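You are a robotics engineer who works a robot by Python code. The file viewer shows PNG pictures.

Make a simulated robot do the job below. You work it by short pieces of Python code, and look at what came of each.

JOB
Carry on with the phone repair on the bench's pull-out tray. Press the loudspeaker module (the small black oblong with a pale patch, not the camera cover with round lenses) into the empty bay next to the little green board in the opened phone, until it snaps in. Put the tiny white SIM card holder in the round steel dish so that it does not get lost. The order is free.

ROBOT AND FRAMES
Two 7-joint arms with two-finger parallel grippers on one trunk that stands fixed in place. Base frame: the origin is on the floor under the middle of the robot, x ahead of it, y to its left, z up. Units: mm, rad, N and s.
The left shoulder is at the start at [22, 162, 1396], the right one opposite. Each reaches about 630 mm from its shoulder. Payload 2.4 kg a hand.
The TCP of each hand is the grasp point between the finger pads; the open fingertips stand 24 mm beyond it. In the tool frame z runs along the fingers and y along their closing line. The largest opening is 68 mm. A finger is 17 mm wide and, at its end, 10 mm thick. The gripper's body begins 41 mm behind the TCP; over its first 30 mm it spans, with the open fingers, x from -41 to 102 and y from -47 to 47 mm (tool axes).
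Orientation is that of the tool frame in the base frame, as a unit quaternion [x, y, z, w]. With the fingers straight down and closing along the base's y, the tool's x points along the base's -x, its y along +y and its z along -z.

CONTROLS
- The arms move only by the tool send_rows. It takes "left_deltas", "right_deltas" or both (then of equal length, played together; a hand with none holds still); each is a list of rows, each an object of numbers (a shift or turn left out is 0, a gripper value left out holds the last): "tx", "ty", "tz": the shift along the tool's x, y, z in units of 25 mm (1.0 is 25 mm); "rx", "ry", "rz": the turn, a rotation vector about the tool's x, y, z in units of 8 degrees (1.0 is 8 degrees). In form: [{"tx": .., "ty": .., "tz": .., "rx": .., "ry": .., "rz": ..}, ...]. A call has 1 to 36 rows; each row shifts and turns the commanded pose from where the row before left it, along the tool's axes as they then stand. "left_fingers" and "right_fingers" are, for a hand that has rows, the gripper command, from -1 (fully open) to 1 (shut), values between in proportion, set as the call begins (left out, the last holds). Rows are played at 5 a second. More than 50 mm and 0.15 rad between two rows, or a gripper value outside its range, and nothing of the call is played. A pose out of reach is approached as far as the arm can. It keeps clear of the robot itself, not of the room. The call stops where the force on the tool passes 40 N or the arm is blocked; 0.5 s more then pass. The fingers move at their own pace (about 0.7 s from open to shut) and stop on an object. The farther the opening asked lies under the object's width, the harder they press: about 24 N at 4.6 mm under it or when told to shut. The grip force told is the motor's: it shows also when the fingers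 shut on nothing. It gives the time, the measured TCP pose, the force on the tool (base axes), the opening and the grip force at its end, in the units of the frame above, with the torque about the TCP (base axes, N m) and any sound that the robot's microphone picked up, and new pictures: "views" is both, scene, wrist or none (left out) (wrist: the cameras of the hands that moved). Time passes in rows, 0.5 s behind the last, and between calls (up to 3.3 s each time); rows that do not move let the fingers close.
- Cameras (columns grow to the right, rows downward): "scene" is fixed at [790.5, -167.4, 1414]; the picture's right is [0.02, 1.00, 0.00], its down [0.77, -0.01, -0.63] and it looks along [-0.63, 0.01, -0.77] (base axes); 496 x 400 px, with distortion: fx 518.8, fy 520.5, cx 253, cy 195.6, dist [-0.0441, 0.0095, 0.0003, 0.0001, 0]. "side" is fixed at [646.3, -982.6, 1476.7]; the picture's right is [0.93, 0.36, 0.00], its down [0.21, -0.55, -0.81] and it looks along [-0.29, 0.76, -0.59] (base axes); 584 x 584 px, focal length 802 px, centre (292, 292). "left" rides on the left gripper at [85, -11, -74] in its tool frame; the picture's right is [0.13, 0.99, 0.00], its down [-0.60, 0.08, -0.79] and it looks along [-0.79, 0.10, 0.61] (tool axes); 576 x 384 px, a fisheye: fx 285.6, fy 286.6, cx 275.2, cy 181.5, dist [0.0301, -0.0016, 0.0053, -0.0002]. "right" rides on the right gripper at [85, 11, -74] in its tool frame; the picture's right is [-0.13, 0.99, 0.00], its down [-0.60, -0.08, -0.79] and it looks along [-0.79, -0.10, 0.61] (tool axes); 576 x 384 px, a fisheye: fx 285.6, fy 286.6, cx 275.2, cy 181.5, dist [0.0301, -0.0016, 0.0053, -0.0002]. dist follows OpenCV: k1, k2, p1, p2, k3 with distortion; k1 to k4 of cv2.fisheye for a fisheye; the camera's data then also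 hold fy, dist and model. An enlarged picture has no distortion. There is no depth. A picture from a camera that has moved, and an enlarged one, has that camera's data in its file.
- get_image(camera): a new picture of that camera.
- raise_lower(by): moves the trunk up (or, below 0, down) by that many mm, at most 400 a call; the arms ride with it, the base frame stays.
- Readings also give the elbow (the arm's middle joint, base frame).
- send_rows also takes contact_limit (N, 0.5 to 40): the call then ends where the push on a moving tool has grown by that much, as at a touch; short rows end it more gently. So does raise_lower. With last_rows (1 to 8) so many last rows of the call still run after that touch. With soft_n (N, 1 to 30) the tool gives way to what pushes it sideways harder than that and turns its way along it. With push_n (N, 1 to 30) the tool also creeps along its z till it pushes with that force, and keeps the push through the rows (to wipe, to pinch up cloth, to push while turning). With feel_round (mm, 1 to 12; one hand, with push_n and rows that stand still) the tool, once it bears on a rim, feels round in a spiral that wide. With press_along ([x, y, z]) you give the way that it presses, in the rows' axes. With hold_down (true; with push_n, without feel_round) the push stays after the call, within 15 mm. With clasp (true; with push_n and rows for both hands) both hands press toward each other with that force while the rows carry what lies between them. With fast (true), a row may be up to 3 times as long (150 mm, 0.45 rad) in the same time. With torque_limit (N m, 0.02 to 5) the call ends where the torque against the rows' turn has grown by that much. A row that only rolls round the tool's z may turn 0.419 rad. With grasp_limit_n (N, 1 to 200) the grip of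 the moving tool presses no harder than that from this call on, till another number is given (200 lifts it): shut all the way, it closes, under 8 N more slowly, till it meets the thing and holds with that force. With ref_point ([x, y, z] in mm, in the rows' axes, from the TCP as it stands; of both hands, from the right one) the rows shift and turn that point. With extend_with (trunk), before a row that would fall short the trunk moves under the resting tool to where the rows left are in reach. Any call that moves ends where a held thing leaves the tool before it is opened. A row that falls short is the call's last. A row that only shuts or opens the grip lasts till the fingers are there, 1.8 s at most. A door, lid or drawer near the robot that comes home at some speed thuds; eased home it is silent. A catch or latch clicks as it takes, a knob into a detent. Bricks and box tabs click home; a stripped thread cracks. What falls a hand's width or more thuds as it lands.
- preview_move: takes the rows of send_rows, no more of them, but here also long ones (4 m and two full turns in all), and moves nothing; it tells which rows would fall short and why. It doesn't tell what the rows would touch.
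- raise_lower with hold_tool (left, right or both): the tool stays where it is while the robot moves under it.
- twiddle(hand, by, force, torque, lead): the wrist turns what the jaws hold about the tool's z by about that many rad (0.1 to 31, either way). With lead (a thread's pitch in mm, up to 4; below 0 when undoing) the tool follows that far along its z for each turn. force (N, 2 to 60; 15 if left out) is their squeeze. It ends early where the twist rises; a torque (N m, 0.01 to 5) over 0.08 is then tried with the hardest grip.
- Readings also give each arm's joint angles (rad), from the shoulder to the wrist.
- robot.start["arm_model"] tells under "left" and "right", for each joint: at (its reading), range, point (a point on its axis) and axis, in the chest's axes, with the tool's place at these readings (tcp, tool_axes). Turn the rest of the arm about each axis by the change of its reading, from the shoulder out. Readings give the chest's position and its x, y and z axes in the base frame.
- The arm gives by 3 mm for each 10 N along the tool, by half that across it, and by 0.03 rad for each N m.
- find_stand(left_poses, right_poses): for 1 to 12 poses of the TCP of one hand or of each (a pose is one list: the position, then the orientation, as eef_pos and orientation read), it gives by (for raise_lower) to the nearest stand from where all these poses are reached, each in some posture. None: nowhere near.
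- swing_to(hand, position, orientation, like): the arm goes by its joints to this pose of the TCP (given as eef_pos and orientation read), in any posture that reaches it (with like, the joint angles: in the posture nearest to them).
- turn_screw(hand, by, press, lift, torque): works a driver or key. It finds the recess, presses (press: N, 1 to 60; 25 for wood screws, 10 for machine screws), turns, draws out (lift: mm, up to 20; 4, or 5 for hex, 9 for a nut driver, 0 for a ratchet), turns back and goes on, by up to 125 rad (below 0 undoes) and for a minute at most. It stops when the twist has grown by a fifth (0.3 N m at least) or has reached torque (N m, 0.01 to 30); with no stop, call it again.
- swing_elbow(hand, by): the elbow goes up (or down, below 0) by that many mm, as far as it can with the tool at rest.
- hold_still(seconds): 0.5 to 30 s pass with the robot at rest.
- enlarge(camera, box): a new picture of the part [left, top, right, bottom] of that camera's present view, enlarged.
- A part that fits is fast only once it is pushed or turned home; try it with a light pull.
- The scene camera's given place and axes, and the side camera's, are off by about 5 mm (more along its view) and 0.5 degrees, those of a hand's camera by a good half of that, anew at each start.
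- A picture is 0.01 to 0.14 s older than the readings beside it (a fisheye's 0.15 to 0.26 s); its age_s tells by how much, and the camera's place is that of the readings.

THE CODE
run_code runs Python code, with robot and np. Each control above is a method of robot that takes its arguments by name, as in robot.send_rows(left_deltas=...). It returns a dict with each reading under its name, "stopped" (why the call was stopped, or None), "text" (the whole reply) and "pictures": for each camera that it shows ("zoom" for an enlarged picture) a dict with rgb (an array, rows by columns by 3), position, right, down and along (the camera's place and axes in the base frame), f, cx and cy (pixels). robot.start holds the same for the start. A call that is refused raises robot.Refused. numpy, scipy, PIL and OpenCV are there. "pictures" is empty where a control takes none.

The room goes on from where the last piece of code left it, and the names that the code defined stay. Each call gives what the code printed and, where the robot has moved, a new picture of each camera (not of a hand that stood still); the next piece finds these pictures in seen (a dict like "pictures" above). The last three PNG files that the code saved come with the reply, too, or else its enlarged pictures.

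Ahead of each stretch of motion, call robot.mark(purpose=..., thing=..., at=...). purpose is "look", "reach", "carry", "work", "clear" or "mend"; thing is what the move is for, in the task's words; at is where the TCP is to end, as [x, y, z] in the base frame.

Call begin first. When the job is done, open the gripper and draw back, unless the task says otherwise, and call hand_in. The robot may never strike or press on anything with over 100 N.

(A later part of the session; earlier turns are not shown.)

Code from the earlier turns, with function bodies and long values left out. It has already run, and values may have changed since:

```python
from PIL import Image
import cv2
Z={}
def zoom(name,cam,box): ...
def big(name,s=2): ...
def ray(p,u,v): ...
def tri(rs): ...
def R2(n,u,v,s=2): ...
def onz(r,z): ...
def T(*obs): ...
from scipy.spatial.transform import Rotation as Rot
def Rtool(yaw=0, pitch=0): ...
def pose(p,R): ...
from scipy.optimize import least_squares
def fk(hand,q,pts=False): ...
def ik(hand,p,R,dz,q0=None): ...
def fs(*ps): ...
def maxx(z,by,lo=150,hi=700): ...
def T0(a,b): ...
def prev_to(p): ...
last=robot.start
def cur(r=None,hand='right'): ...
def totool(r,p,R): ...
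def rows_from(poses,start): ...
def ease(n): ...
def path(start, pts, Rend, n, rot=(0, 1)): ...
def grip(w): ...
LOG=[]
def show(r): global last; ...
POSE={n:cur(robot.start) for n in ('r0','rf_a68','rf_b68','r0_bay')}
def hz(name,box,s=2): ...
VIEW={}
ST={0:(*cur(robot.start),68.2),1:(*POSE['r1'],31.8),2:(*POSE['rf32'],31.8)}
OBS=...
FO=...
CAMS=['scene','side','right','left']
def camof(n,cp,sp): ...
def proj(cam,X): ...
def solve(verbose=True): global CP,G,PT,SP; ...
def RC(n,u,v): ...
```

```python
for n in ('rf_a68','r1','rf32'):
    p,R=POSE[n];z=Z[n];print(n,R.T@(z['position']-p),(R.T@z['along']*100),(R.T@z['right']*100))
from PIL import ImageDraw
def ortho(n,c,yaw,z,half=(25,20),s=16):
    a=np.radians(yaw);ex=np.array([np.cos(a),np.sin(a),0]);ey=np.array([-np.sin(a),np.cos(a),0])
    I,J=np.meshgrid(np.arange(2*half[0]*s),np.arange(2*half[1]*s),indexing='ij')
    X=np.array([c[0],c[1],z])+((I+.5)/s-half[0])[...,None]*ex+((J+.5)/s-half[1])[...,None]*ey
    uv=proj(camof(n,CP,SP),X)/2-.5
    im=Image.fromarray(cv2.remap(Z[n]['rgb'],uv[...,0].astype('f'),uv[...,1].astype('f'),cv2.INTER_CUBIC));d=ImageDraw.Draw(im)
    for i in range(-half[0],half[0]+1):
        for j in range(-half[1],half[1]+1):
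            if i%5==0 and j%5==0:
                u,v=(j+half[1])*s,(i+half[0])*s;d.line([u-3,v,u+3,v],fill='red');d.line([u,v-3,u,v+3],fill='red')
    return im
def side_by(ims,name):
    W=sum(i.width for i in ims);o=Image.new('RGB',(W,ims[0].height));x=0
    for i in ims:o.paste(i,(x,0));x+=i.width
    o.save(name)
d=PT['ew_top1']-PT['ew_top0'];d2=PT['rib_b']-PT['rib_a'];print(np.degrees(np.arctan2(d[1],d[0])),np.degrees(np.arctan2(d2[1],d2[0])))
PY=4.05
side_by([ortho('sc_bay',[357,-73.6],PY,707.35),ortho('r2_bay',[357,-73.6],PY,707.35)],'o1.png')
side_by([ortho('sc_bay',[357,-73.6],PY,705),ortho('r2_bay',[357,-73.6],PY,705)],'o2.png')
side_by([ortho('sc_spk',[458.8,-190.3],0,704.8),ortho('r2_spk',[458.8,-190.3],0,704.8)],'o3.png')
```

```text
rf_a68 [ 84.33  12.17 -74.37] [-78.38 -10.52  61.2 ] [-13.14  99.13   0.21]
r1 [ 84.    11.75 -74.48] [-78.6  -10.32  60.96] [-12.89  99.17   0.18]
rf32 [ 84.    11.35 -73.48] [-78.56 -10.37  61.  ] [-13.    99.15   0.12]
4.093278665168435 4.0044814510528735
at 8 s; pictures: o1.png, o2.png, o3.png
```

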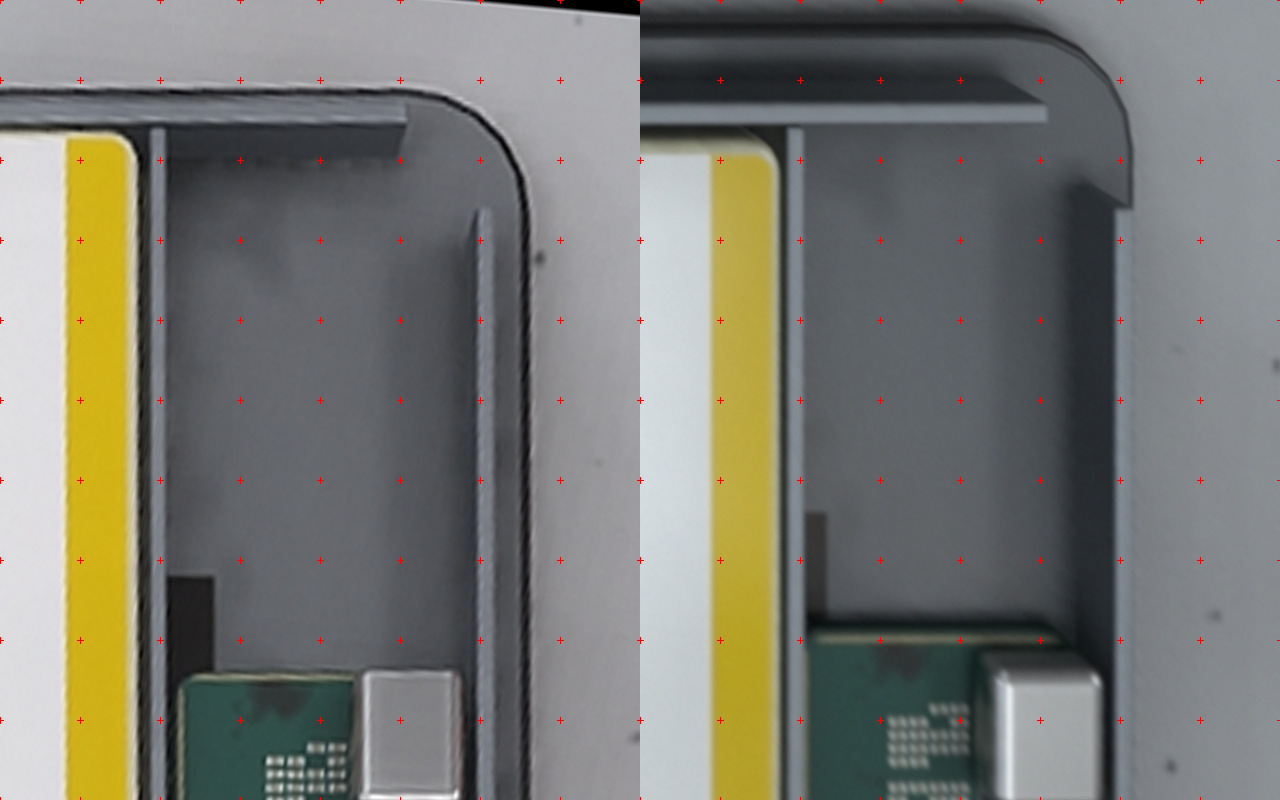

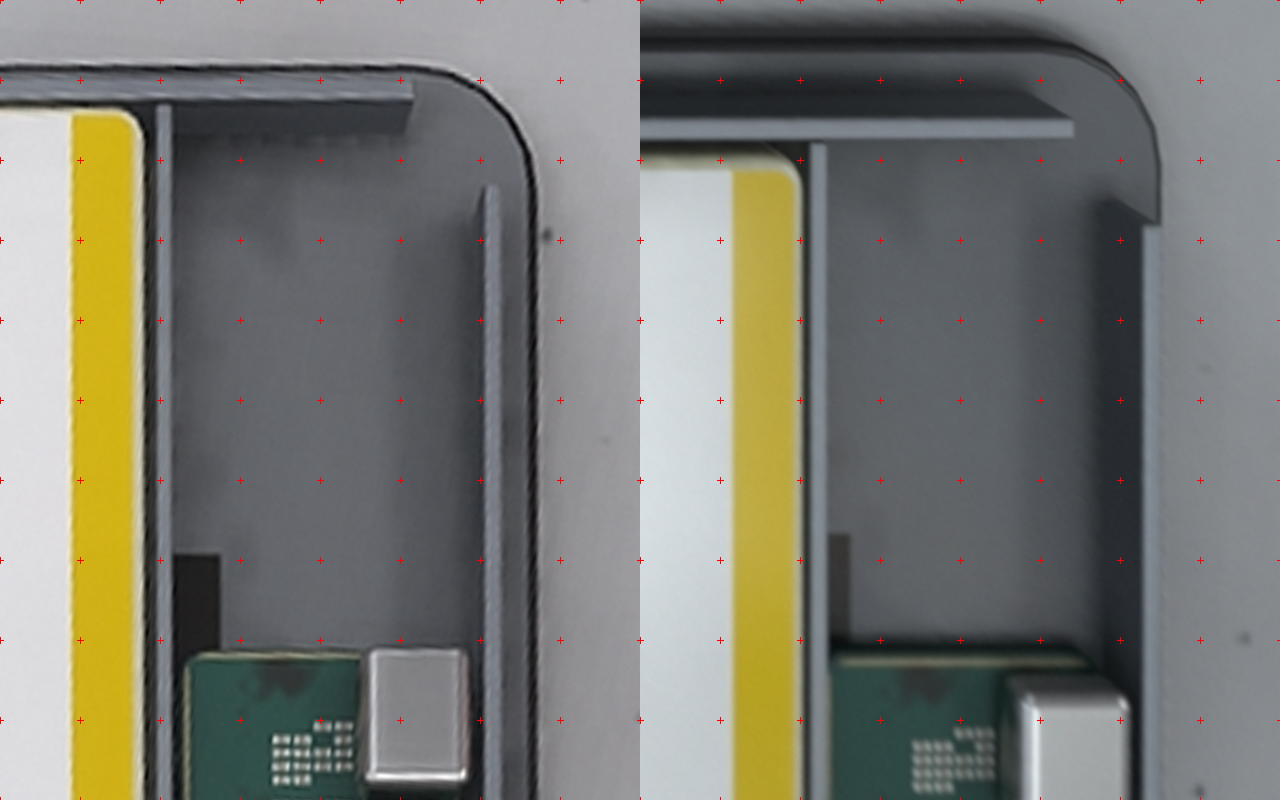

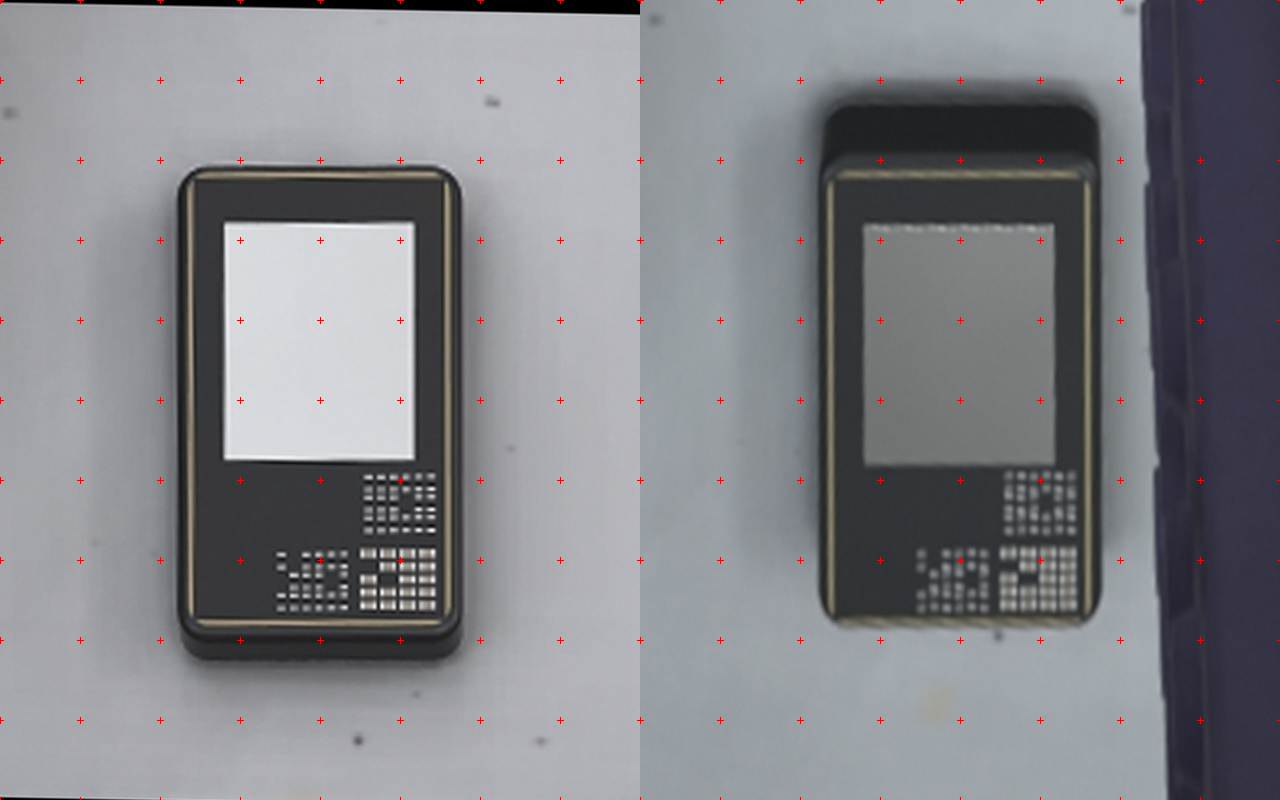

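```python
SPK=np.array([458.7,-190.3]);BAY=np.array([356.1,-73.66])
rows=rows_from(path(cur(),[[450,-191,785],[458.7,-190.3,738]],Rtool(90),15),cur())
pv=robot.preview_move(right_deltas=rows)['text'];print(pv)
if 'every row' in pv:
    robot.mark(purpose='reach',thing='loudspeaker module',at=[458.7,-190.3,726.5])
    show(robot.send_rows(right_deltas=rows,right_fingers=grip(40)))
    hz('r3',[195,70,345,190]);ST[3]=(*cur(),last['right_opening'])
    zoom('f3_sc','scene',[204,300,264,348]);big('f3_sc')
    zoom('f3_sd','side',[338,365,398,425]);big('f3_sd')
```

```text
every row is in reach
time: 12.1
left_eef_pos: [226.0, -5.9, 651.5]
left_orientation: [0.001, 1.0, 0.001, 0.0]
left_wrist_force: [0.5, -0.1, 0.1]
left_ft_torque: [0.03, -0.02, 0.01]
left_opening: 67.8
left_grip_force: 0.0
left_joint angles: [0.093, 0.003, -0.757, 1.869, -0.042, -1.824, 0.747]
left_elbow: [59.8, 144.9, 788.3]
right_eef_pos: [459.7, -191.4, 737.3]
right_orientation: [0.708, -0.706, 0.0, 0.002]
right_wrist_force: [0.5, 0.4, 0.5]
right_ft_torque: [0.03, 0.01, 0.02]
right_opening: 40.1
right_grip_force: 0.0
right_joint angles: [1.143, 0.532, -1.005, 1.124, 1.021, -1.56, -1.121]
right_elbow: [245.6, -263.6, 921.2]
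right joints allow a turn about the tool's z of: [5.061, -1.92]
trunk travel left (down, up): [-244.0, 606.0]
chest position: [41.9, -0.9, 1031.9]
chest axes: [[0.9879, 0.0002, -0.1554], [0.0, 1.0, 0.0013], [0.1554, -0.0013, 0.9879]]
r3 (576, 576, 3) 1022.4 308.6 486.3
f3_sc (394, 496, 3) 4238.4 403.6 -851.4
f3_sd (584, 584, 3) 7808.7 -447.7 -710.5
at 12 s; pictures: scene, right, side, r3.png, f3_sc.png, f3_sd.png
```

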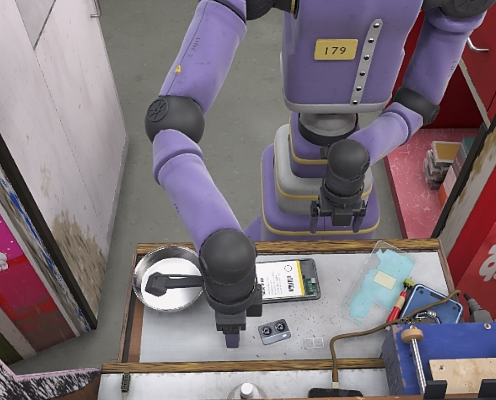

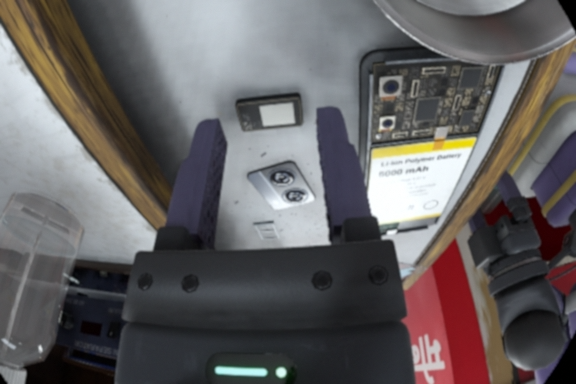

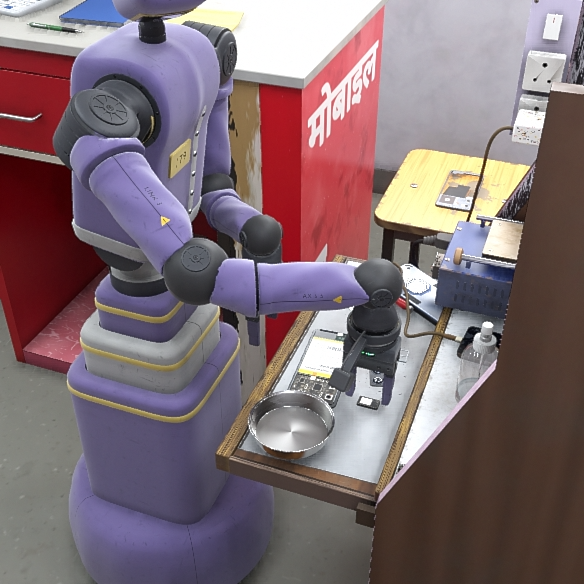

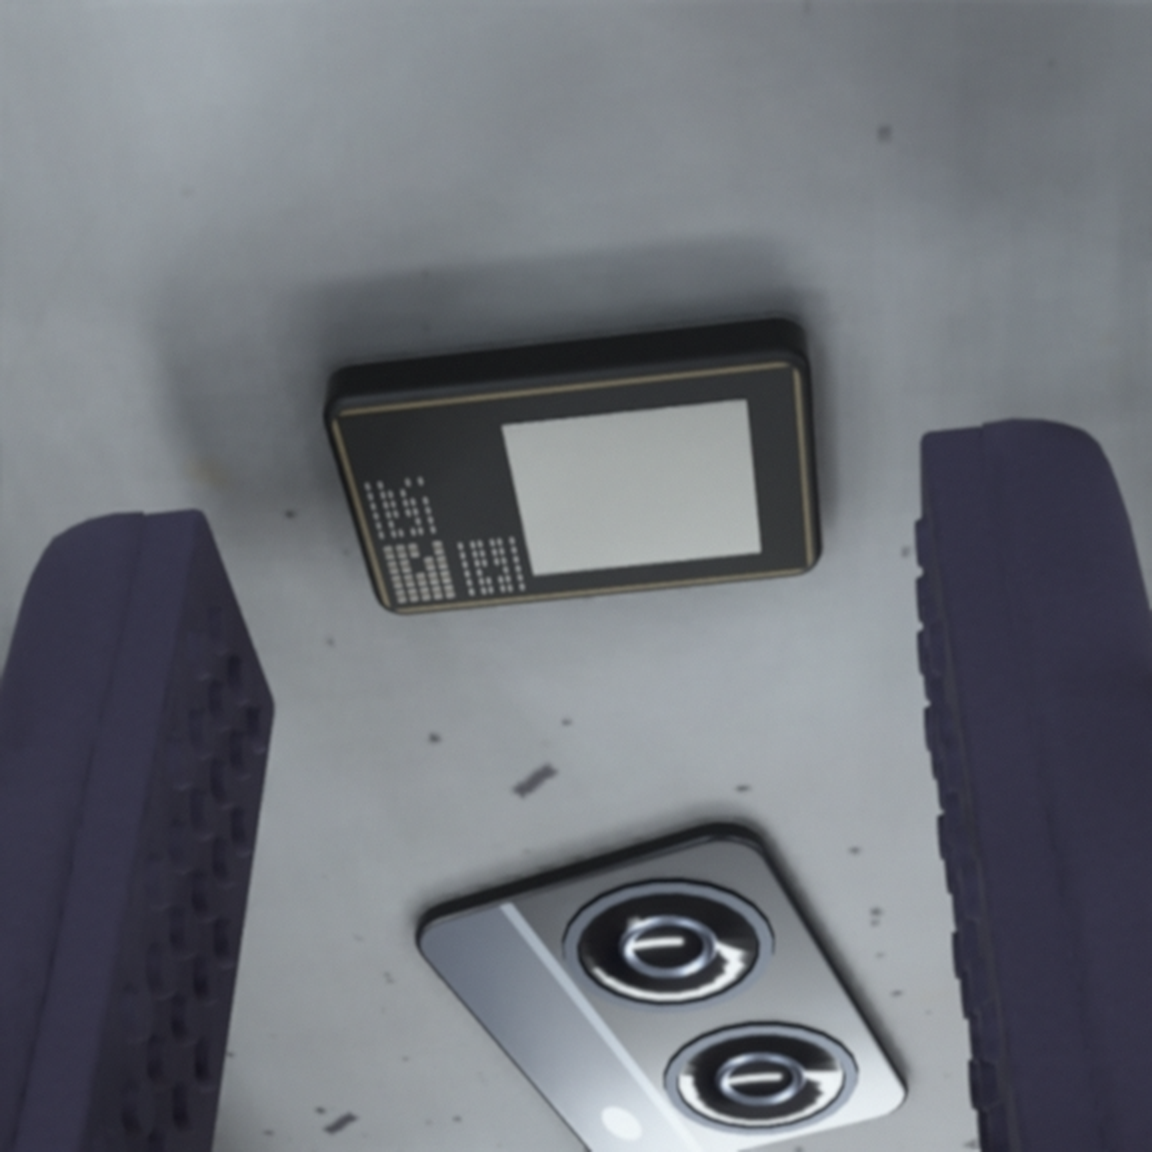

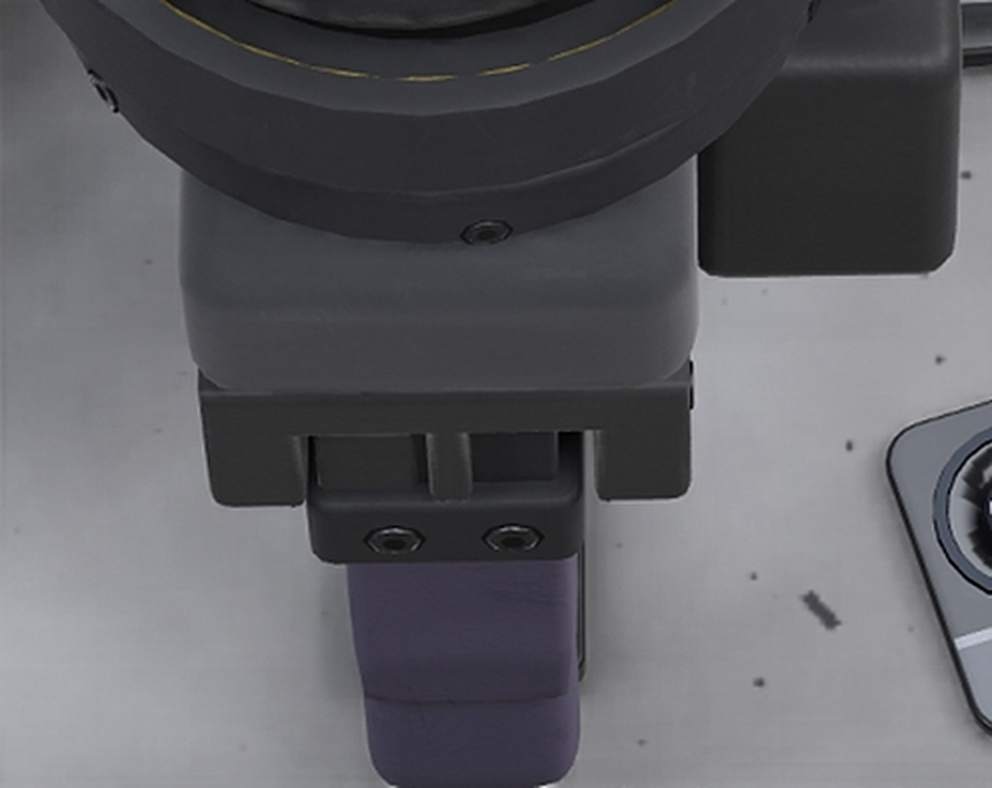

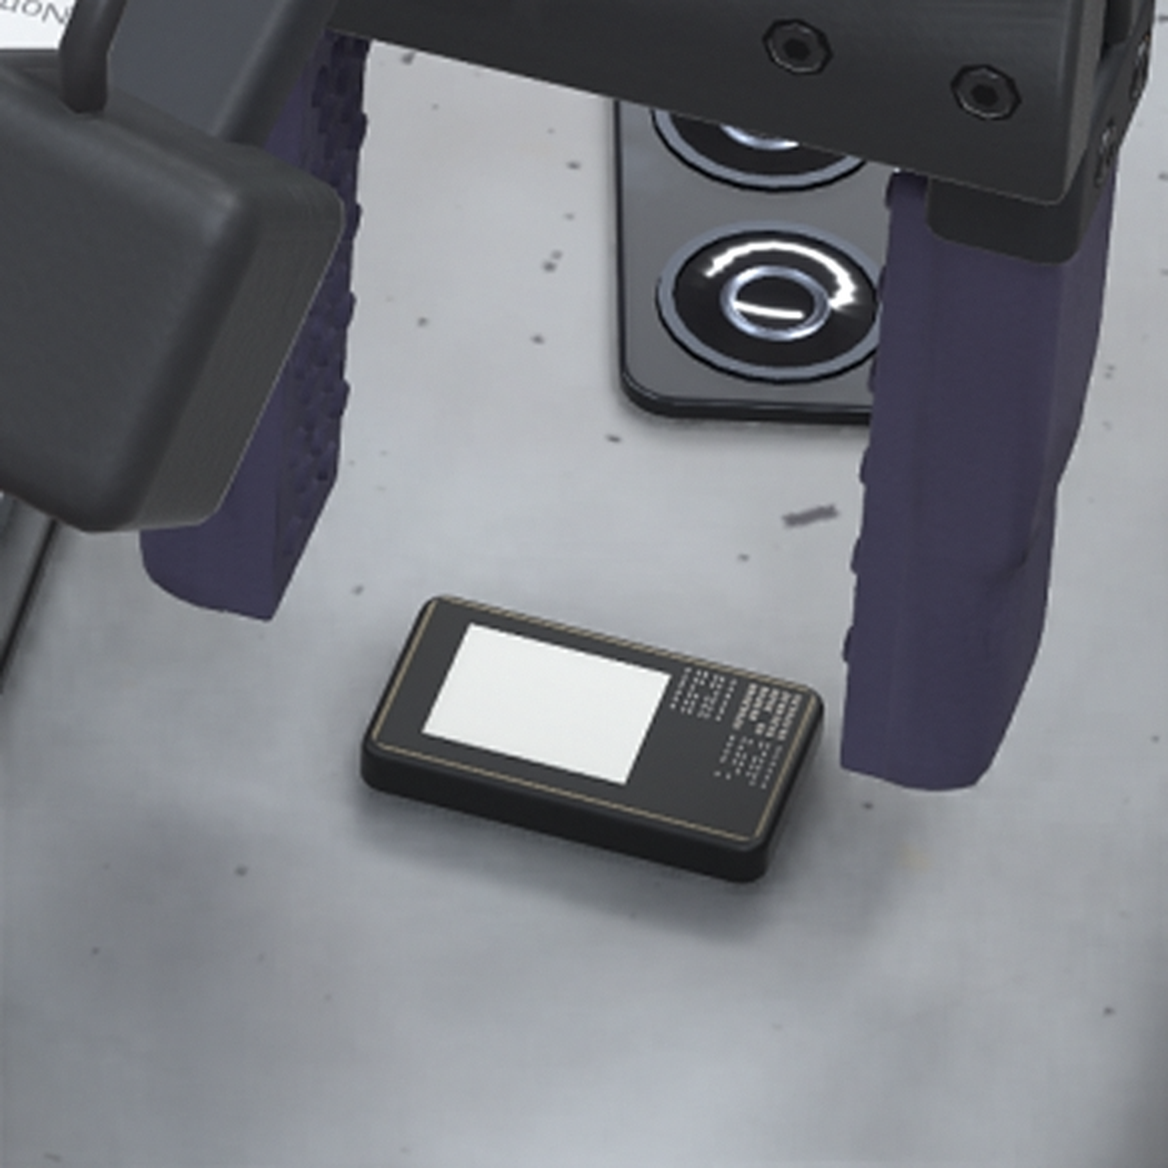

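```python
zoom('sc_dish2','scene',[115,235,220,325]);big('sc_dish2')
zoom('sd_dish2','side',[235,370,350,470]);big('sd_dish2')
zoom('sd_all2','side',[200,240,470,510]);big('sd_all2')
VIEW.update(sc_dish2=('scene',3),sd_dish2=('side',3),sd_all2=('side',3),r3=('right',3),f3_sc=('scene',3),f3_sd=('side',3))
st=(np.array(LOG[-2]['right_eef_pos']),Rot.from_quat(LOG[-2]['right_orientation']).as_matrix())
for p,R in path(st,[[450,-191,785],[458.7,-190.3,738]],Rtool(90),15):
    tips=[p+R@[sx*8.5,sy*31,24] for sx in(-1,1) for sy in(-1,1)]
    print(p,'cam',p+R@[85,11,-57],'tip gap to rim',round(min(np.hypot(t[0]-433.8,t[1]+280) for t in tips)-56,1),'tip z',round(tips[0][2]))
```

```text
sc_dish2 (394, 496, 3) 2261.8 622.4 -171.5
sd_dish2 (584, 584, 3) 4074.1 289.5 -358.0
sd_all2 (584, 584, 3) 1735.3 199.0 112.5
[ 369.02 -196.56  793.03] cam [ 283.6  -189.74  850.05] tip gap to rim 20.2 tip z 769
[ 374.15 -196.21  792.41] cam [ 288.45 -195.35  849.42] tip gap to rim 16.0 tip z 768
[ 380.75 -195.75  791.47] cam [ 295.32 -202.6   848.48] tip gap to rim 11.6 tip z 767
[ 388.65 -195.21  790.11] cam [ 304.45 -211.22  847.1 ] tip gap to rim 8.2 tip z 766
[ 397.56 -194.59  788.19] cam [ 315.95 -220.81  845.18] tip gap to rim 6.0 tip z 764
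[ 407.16 -193.93  785.58] cam [ 329.78 -230.82  842.57] tip gap to rim 2.0 tip z 762
[ 417.03 -193.25  782.15] cam [ 345.6  -240.64  839.12] tip gap to rim 1.9 tip z 758
[ 426.71 -192.58  777.76] cam [ 362.77 -249.68  834.74] tip gap to rim 5.7 tip z 754
[ 435.67 -191.95  772.38] cam [ 380.39 -257.47  829.35] tip gap to rim 12.2 tip z 748
[ 443.39 -191.41  766.11] cam [ 397.36 -263.73  823.09] tip gap to rim 19.8 tip z 742
[ 449.45 -190.98  759.3 ] cam [ 412.63 -268.39  816.28] tip gap to rim 27.0 tip z 735
[ 453.73 -190.67  752.52] cam [ 425.47 -271.6   809.51] tip gap to rim 32.2 tip z 729
[ 456.42 -190.47  746.41] cam [ 435.55 -273.61  803.4 ] tip gap to rim 29.2 tip z 722
[ 457.94 -190.36  741.47] cam [ 442.89 -274.74  798.47] tip gap to rim 26.9 tip z 717
[ 458.7 -190.3  738. ] cam [ 447.7 -275.3  795. ] tip gap to rim 25.4 tip z 714
at 12 s; pictures: sc_dish2.png, sd_dish2.png, sd_all2.png
```

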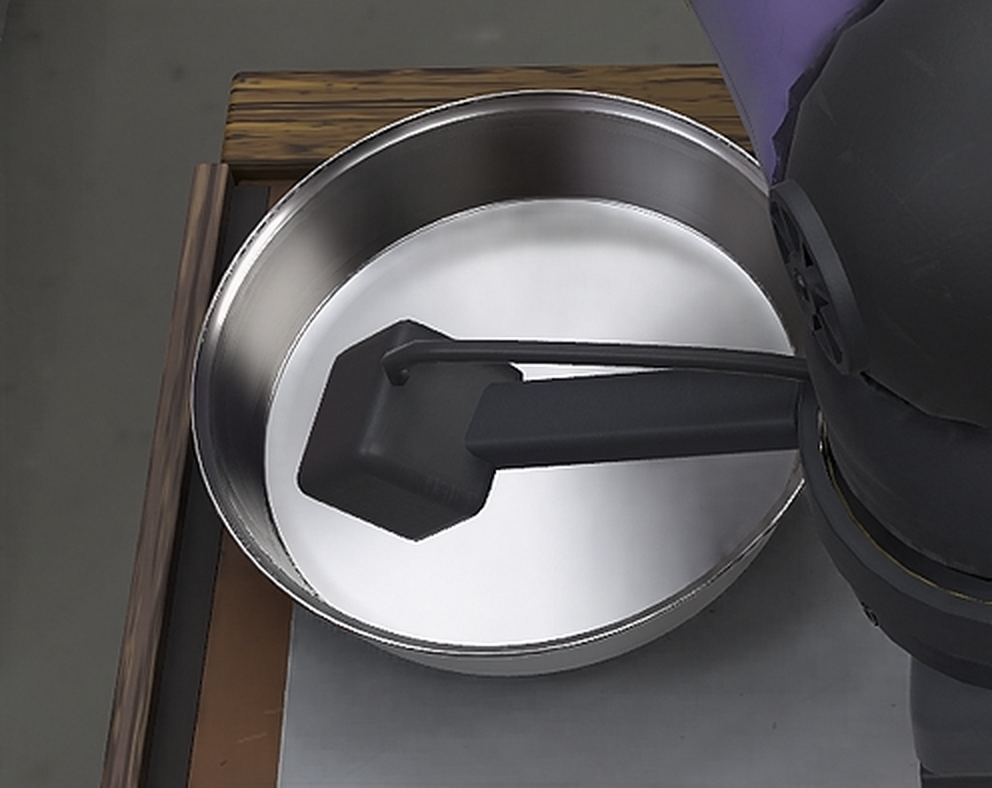

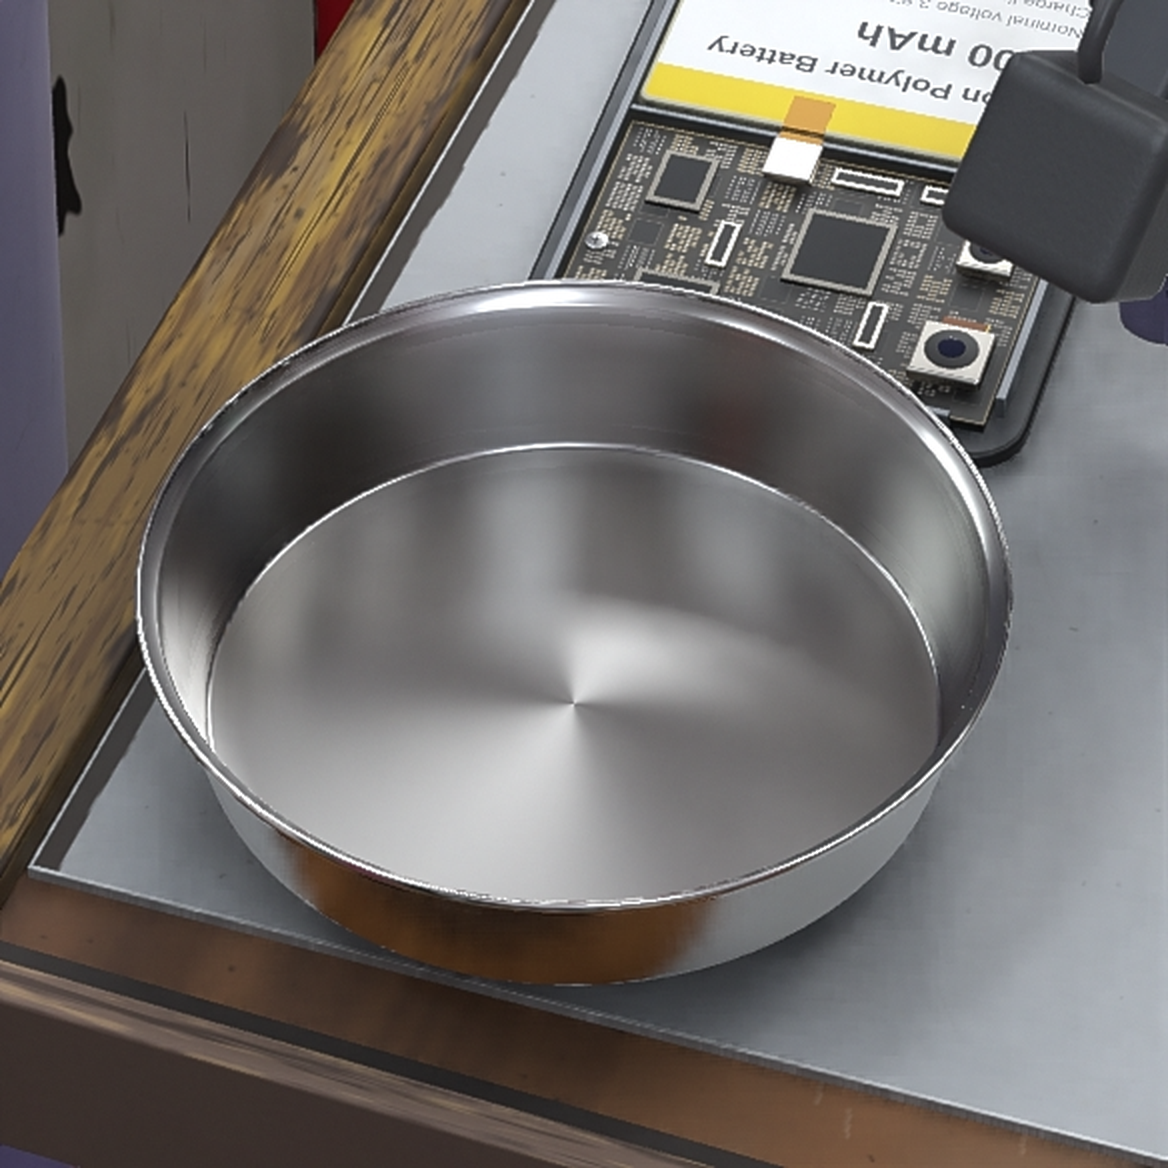

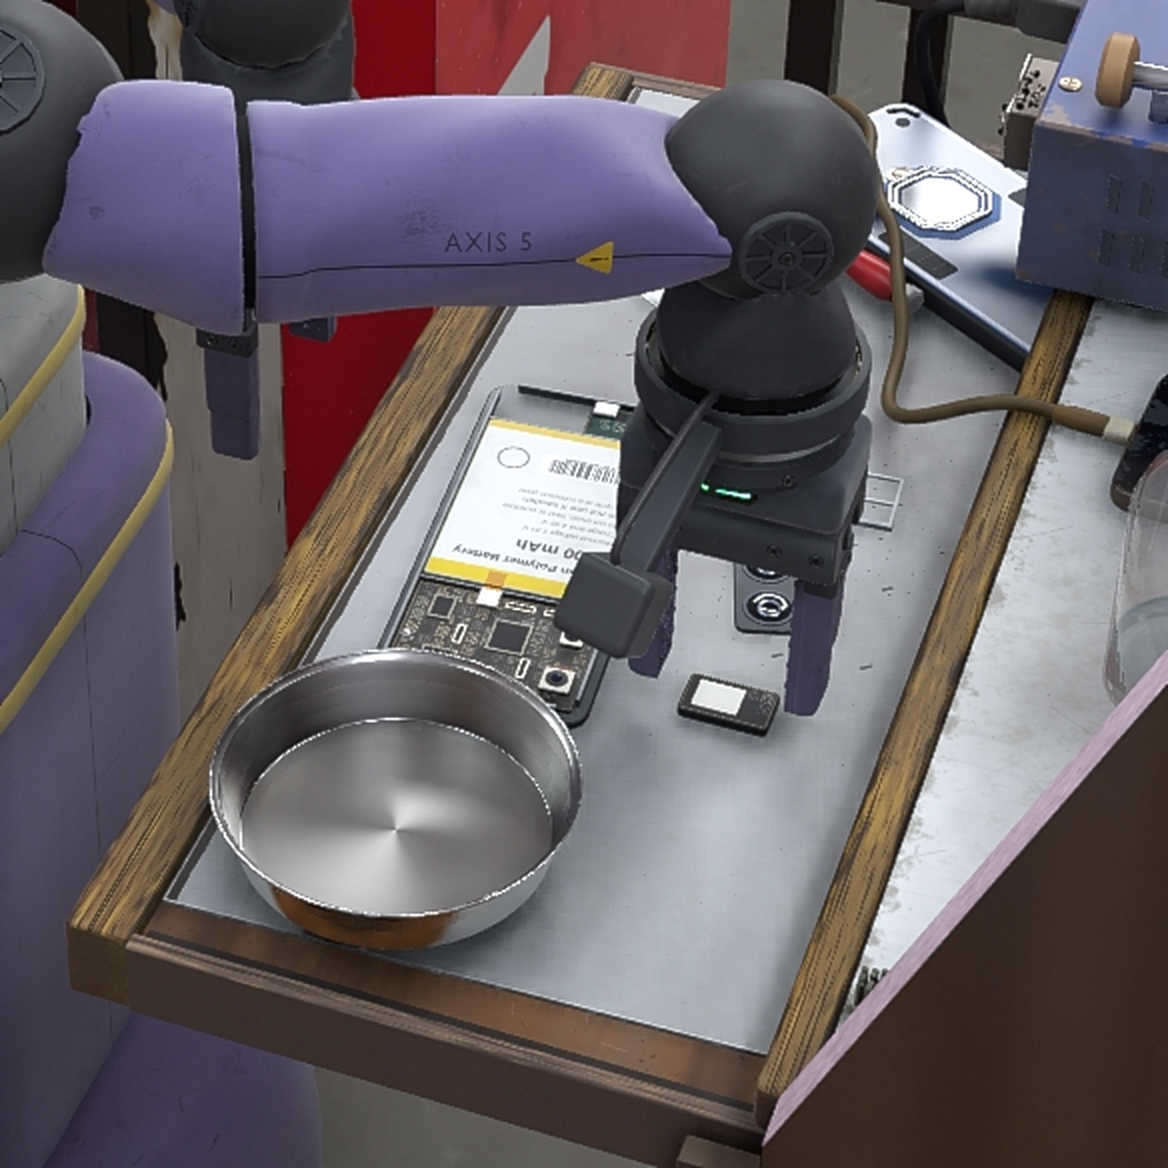

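```python
def axes(z):
    A=np.c_[z['right'],z['down'],z['along']];U,_,Vt=np.linalg.svd(A);return U@Vt
STV={0:'r0',1:'r1',2:'rf32',3:'r3'}
# nominal mount, as a mean over the stations
MT=np.mean([ST[s][1].T@(Z[n]['position']-ST[s][0]) for s,n in STV.items()],0)
MR=Rot.from_matrix([ST[s][1].T@axes(Z[n]) for s,n in STV.items()]).mean().as_matrix()
print(MT,[ST[s][1].T@(Z[n]['position']-ST[s][0]) for s,n in STV.items()])
def camof(n,cp,sp):
    z=Z[n];c,s=VIEW[n];e=cp[c]
    if c=='right':
        d=sp.get(s,np.zeros(6));R=Rot.from_rotvec(d[3:]).as_matrix()@ST[s][1];A=R@MR;o=ST[s][0]+d[:3]+R@MT
    else: A=axes(z);o=np.array(z['position'],float)
    return o+A@e[:3],A@Rot.from_rotvec(e[3:]).as_matrix(),z
for k,o in {'patch_a':[('r3',747,400),('f3_sd',421,732)],'patch_b':[('r3',761,552),('f3_sd',470,623)],'patch_c':[('r3',533,576),('f3_sd',670,675)],'patch_d':[('r3',502,425),('f3_sd',624,785)],
 't3':[('r3',566,722),('f3_sd',743,557)],'t4':[('r3',434,738)],'t5':[('r3',290,514),('f3_sd',867,805)],'t6':[('r3',905,552),('f3_sd',358,590)],'t7':[('r3',884,133),('f3_sd',241,871)]}.items(): OBS[k]+=o
FO+=[('r3',203,509,1,-1),('r3',276,704,-1,-1),('r3',921,433,1,1),('f3_sd',270,621,1,1),('f3_sd',335,480,-1,1),('f3_sd',840,766,1,-1)]
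solve()
DISH=onz(RC('sd_dish2',574,703),PT['dish'][2]);print('dish now',DISH,'moved',DISH-PT['dish'],np.linalg.norm(DISH-PT['dish']))
print('circle now',onz(RC('sd_all2',513,457),PT['circle'][2]),'sim_b now',onz(RC('sd_all2',902,479),PT['sim_b'][2]))
print('true tcp',ST[3][0]+SP[3][:3])
```

```text
[ 83.78  12.03 -73.99] [array([ 84.33,  12.17, -74.37]), array([ 84.  ,  11.75, -74.48]), array([ 84.  ,  11.35, -73.48]), array([ 82.77,  12.84, -73.63])]
scene [ 0.35 -0.87  4.23] [0.25 0.06 0.15]
side [-1.05  2.22 -1.37] [0.13 0.11 0.06]
right [ 1.39 -2.43  3.84] [-0.06  0.07  0.02]
left [ 1.11  2.75 -0.4 ] [-0.33 -0.01  0.04]
0 [-0.39  0.29  0.35] [ 0.78  0.54 -0.31]
1 [ 0.62 -0.32  0.03] [-1.59 -1.15  0.4 ]
2 [ 0.3  -0.23 -0.41] [-0.39 -0.68  1.11]
3 [-0.46  0.23 -0.03] [-0.81  0.19 -0.06]
G [  8.04   0.64 700.23] rms 2.7416617265050047
[('finger', 'rf_b68', array([5.2, 0.7])), ('finger', 'rf_b68', array([5.8, 9. ])), ('finger', 'rf32', array([ 5.2, -0.2])), ('finger', 'rf32', array([ 3.3, -3.6])), ('finger', 'f3_sd', array([11.9, 13.2])), ('finger', 'f3_sd', array([13. ,  8.8])), ('finger', 'f3_sd', array([ 9.8, 13.5]))]
patch_a [ 448.24 -196.16  704.35]
patch_b [ 448.28 -184.24  704.38]
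patch_c [ 463.15 -184.25  704.34]
patch_d [ 463.19 -196.21  704.35]
sim_a [469.89 -60.96 701.27]
sim_b [484.43 -59.92 701.24]
circle [ 356.47 -104.03  707.64]
ew_top0 [344.6  -64.27 706.88]
ew_bot0 [344.53 -63.67 703.15]
ew_top1 [398.19 -60.44 706.87]
sw_top_in [339.55 -68.93 706.59]
sw_top_out [338.41 -69.06 706.68]
rib_a [341.18 -84.11 706.83]
rib_b [404.5  -79.69 706.85]
flex [366.78 -78.59 703.27]
usb [377.9  -66.08 707.1 ]
bar1 [366.64 -98.11 707.73]
dish [ 434.35 -280.06  709.07]
dish now [ 381.51 -285.4   709.07] moved [-52.84  -5.34   0.  ] 53.11104985949757
circle now [ 356.18 -103.8   707.64] sim_b now [483.66 -60.1  701.24]
true tcp [ 459.24 -191.17  737.27]
at 12 s; pictures: none, as the robot has not moved
```

```python
old=Z['r3'];olds=Z['f3_sd']
z=robot.enlarge(camera='right',box=[195,70,345,190]);print(z.keys())
hz('r3',[195,70,345,190]);zoom('f3_sd','side',[338,365,398,425]);big('f3_sd')
print(old['position'],Z['r3']['position'],seen['right']['position'])
def shift(a,b,u,v,h=18,w=30):
    u=int(u/2);v=int(v/2);ga=cv2.cvtColor(a['rgb'],cv2.COLOR_RGB2GRAY);gb=cv2.cvtColor(b['rgb'],cv2.COLOR_RGB2GRAY)
    t=cv2.resize(ga[v-h:v+h,u-h:u+h],None,fx=4,fy=4,interpolation=cv2.INTER_CUBIC);s=cv2.resize(gb[v-w:v+w,u-w:u+w],None,fx=4,fy=4,interpolation=cv2.INTER_CUBIC)
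    m=cv2.matchTemplate(s,t,cv2.TM_CCOEFF_NORMED);_,q,_,l=cv2.minMaxLoc(m);return (np.array(l)/4-(w-h))*2,q
for k in OBS:
    for i,(n,u,v) in enumerate(OBS[k]):
        if n=='r3':
            d,q=shift(old,Z['r3'],u,v,10,24);print(k,d,round(q,2));OBS[k][i]=(n,u+d[0],v+d[1])
print(shift(olds,Z['f3_sd'],270,621),shift(olds,Z['f3_sd'],960,785))
```

```text
dict_keys(['stopped', 'text', '3.58 times; it has an f, cx and cy of its own', 'pictures'])
r3 (576, 576, 3) 1022.4 308.6 486.3
f3_sd (584, 584, 3) 7808.7 -447.7 -710.5
[ 447.3 -274.   811.2] [ 447.3 -274.   811.2] [ 447.3 -274.   811.2]
patch_a [0. 0.] 1.0
patch_b [0. 0.] 1.0
patch_c [0. 0.] 1.0
patch_d [0. 0.] 1.0
t3 [0. 0.] 0.98
t4 [0. 0.] 0.99
t5 [0. 0.] 0.99
t6 [0. 0.] 1.0
t7 [0. 0.] 0.99
(array([0., 0.]), 0.9997570514678955) (array([0., 0.]), 0.9997221827507019)
at 12 s; pictures: r3.png, f3_sd.png
```

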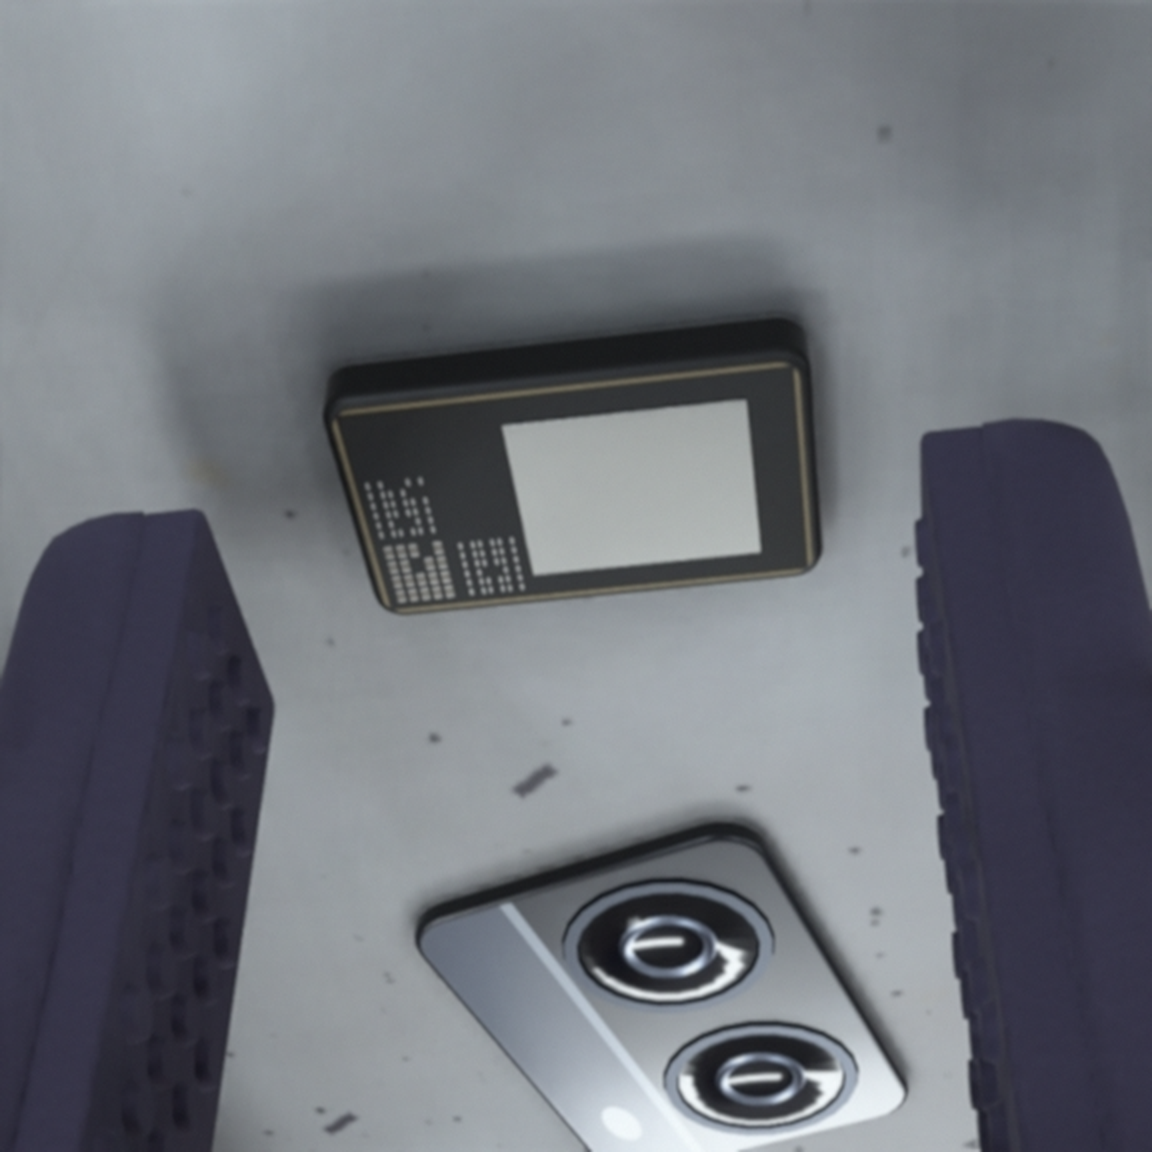

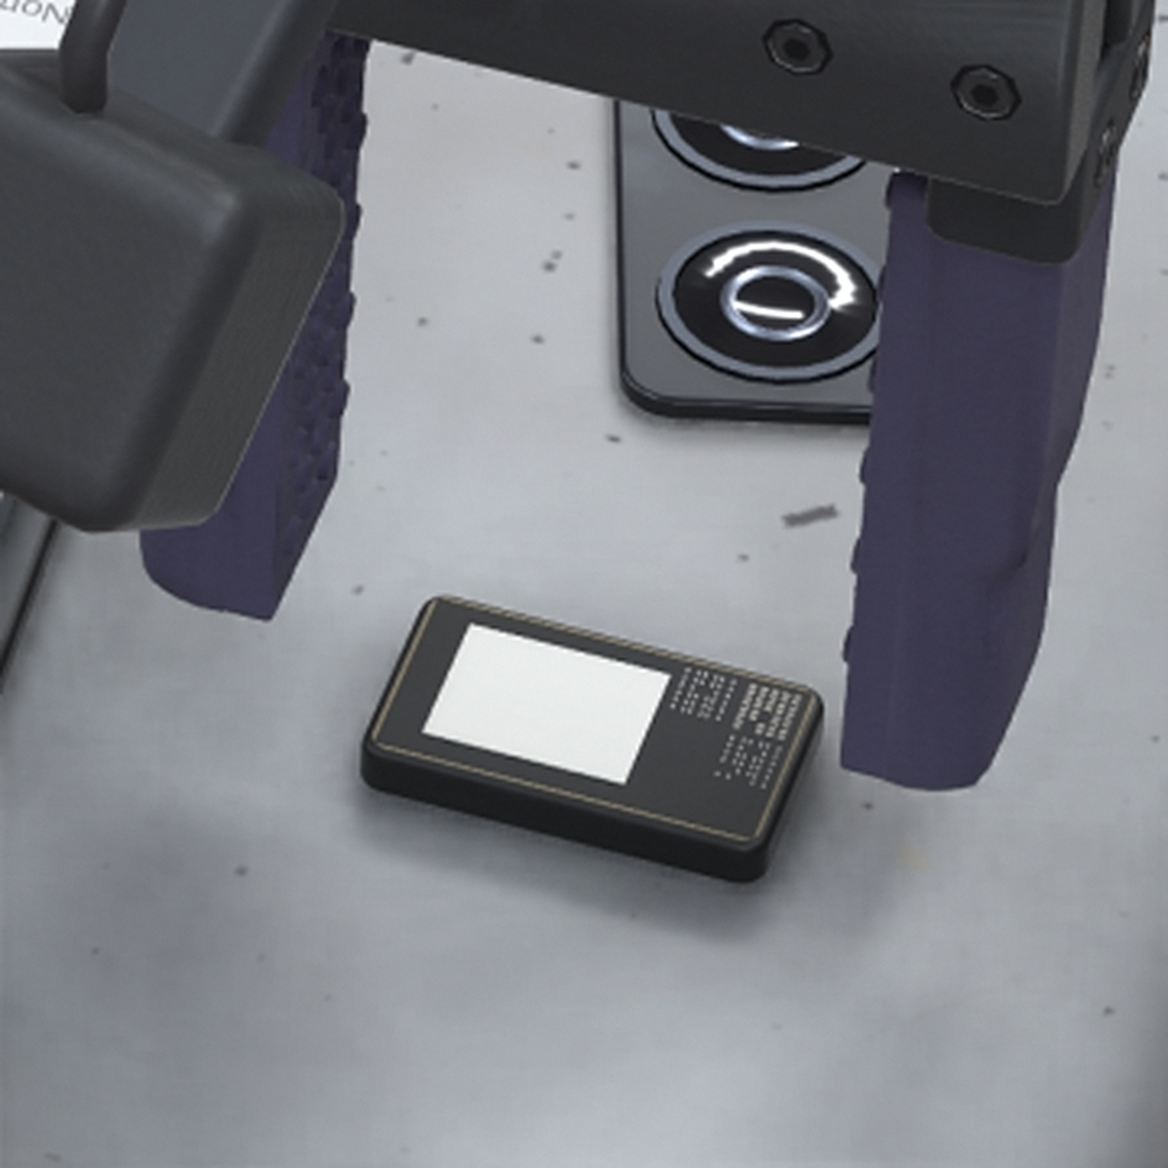

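```python
RD={s:ST[s] for s in ST}
MT=np.array([84.7,11.2,-74.0])
def st_from(n,w):
    R=axes(Z[n])@MR.T;return (Z[n]['position']-R@MT,R,w)
for s,n in STV.items(): ST[s]=st_from(n,RD[s][2]);print(s,ST[s][0],'reading-cam',RD[s][0]-ST[s][0],Rot.from_matrix(RD[s][1]@ST[s][1].T).as_rotvec()*1000)
solve()
print('true tcp',ST[3][0]+SP[3][:3])
```

```text
0 [ 178.88 -212.45  992.36] reading-cam [-0.18 -0.85 -0.16] [ 0.08 -2.44  1.34]
1 [ 366.47 -196.46  997.94] reading-cam [-0.77 -0.64 -0.54] [ 0.22  0.71 -1.22]
2 [ 366.22 -196.61  792.89] reading-cam [-0.72 -0.19  0.51] [-0.48  0.26 -0.06]
3 [ 458.06 -189.37  737.06] reading-cam [ 1.64 -2.03  0.24] [-1.47  0.18 -0.05]
scene [ 0.79 -0.83  4.3 ] [0.25 0.1  0.1 ]
side [ 0.1   1.95 -0.62] [0.15 0.07 0.06]
right [ 2.29 -1.89  4.34] [-0.04  0.09  0.01]
left [ 1.83  2.79 -0.41] [-0.33  0.03  0.04]
0 [-0.23  0.2   0.43] [ 1.27 -0.57  0.57]
1 [ 0.06 -0.24 -0.35] [-1.11 -0.04 -0.03]
2 [-0.34  0.5   0.03] [-0.92 -0.26  1.27]
3 [ 1.16 -0.58 -0.08] [-1.1  -0.16 -0.17]
G [  8.04   0.67 700.22] rms 2.8658477200051893
[('finger', 'rf_b68', array([4.5, 1.5])), ('finger', 'rf_b68', array([5. , 9.4])), ('finger', 'rf32', array([ 5.2, -0.1])), ('finger', 'rf32', array([ 3.1, -3.6])), ('finger', 'f3_sd', array([12.5, 14.2])), ('finger', 'f3_sd', array([13.8,  9.6])), ('finger', 'f3_sd', array([10.9, 14.5]))]
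patch_a [ 448.22 -195.16  704.35]
patch_b [ 448.25 -183.24  704.37]
patch_c [ 463.11 -183.25  704.33]
patch_d [ 463.16 -195.2   704.34]
sim_a [469.78 -59.93 701.26]
sim_b [484.31 -58.89 701.23]
circle [ 356.39 -103.05  707.64]
ew_top0 [344.49 -63.29 706.89]
ew_bot0 [344.41 -62.69 703.15]
ew_top1 [398.08 -59.45 706.87]
sw_top_in [339.44 -67.95 706.6 ]
sw_top_out [338.3  -68.08 706.68]
rib_a [341.08 -83.13 706.82]
rib_b [404.4  -78.69 706.86]
flex [366.67 -77.61 703.26]
usb [377.79 -65.1  707.1 ]
bar1 [366.55 -97.13 707.73]
dish [ 434.38 -279.05  709.04]
true tcp [ 459.22 -189.95  736.97]
at 12 s; pictures: none, as the robot has not moved
```

```python
STILL=[dict(tx=0.0)]
def rel(d,n,Rend=None,Rnow=None):
    R=cur()[1] if Rnow is None else Rnow
    s=(np.zeros(3),R);return rows_from(path(s,[d],R if Rend is None else Rend,n),s)
robot.mark(purpose='reach',thing='loudspeaker module',at=[459,-189.7,726.3])
show(robot.send_rows(right_deltas=rel([0.6,0.2,-11.0],4)+STILL*2,contact_limit=5))
def station(s,box=[195,70,345,190]):
    n=f'r{s}';hz(n,box);STV[s]=n;VIEW[n]=('right',s);ST[s]=st_from(n,last['right_opening']);print('cam-derived tcp',ST[s][0])
station(4)
zoom('f4_sc','scene',[204,308,264,356]);big('f4_sc');VIEW['f4_sc']=('scene',4)
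zoom('f4_sd','side',[338,370,398,430]);big('f4_sd');VIEW['f4_sd']=('side',4)
```

```text
time: 13.5
left_eef_pos: [226.0, -5.9, 651.5]
left_orientation: [0.001, 1.0, 0.001, 0.0]
left_wrist_force: [-0.2, -0.2, 0.0]
left_mean force: [0.02, -0.12, -0.56]
left_ft_torque: [-0.03, 0.02, 0.03]
left_opening: 67.8
left_grip_force: 0.0
left_joint angles: [0.093, 0.003, -0.757, 1.869, -0.042, -1.824, 0.747]
left_elbow: [59.8, 144.9, 788.3]
right_eef_pos: [457.1, -190.6, 726.0]
right_orientation: [0.708, -0.706, 0.0, 0.002]
right_wrist_force: [-0.2, 0.6, 0.7]
right_mean force: [-0.08, 0.14, -0.12]
right_ft_torque: [-0.04, -0.01, -0.02]
right_opening: 40.1
right_grip_force: 0.0
right_joint angles: [1.127, 0.518, -1.011, 1.089, 1.011, -1.527, -1.134]
right_elbow: [245.8, -259.6, 918.3]
right joints allow a turn about the tool's z of: [5.061, -1.92]
trunk travel left (down, up): [-244.0, 606.0]
chest position: [42.0, -0.9, 1031.9]
chest axes: [[0.9878, 0.0002, -0.1554], [0.0, 1.0, 0.0013], [0.1554, -0.0012, 0.9878]]
r4 (576, 576, 3) 1022.4 308.6 486.3
cam-derived tcp [ 458.02 -189.82  726.5 ]
f4_sc (394, 496, 3) 4231.0 403.3 -915.5
f4_sd (584, 584, 3) 7808.7 -447.7 -759.2
at 14 s; pictures: scene, right, side, r4.png, f4_sc.png, f4_sd.png
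```

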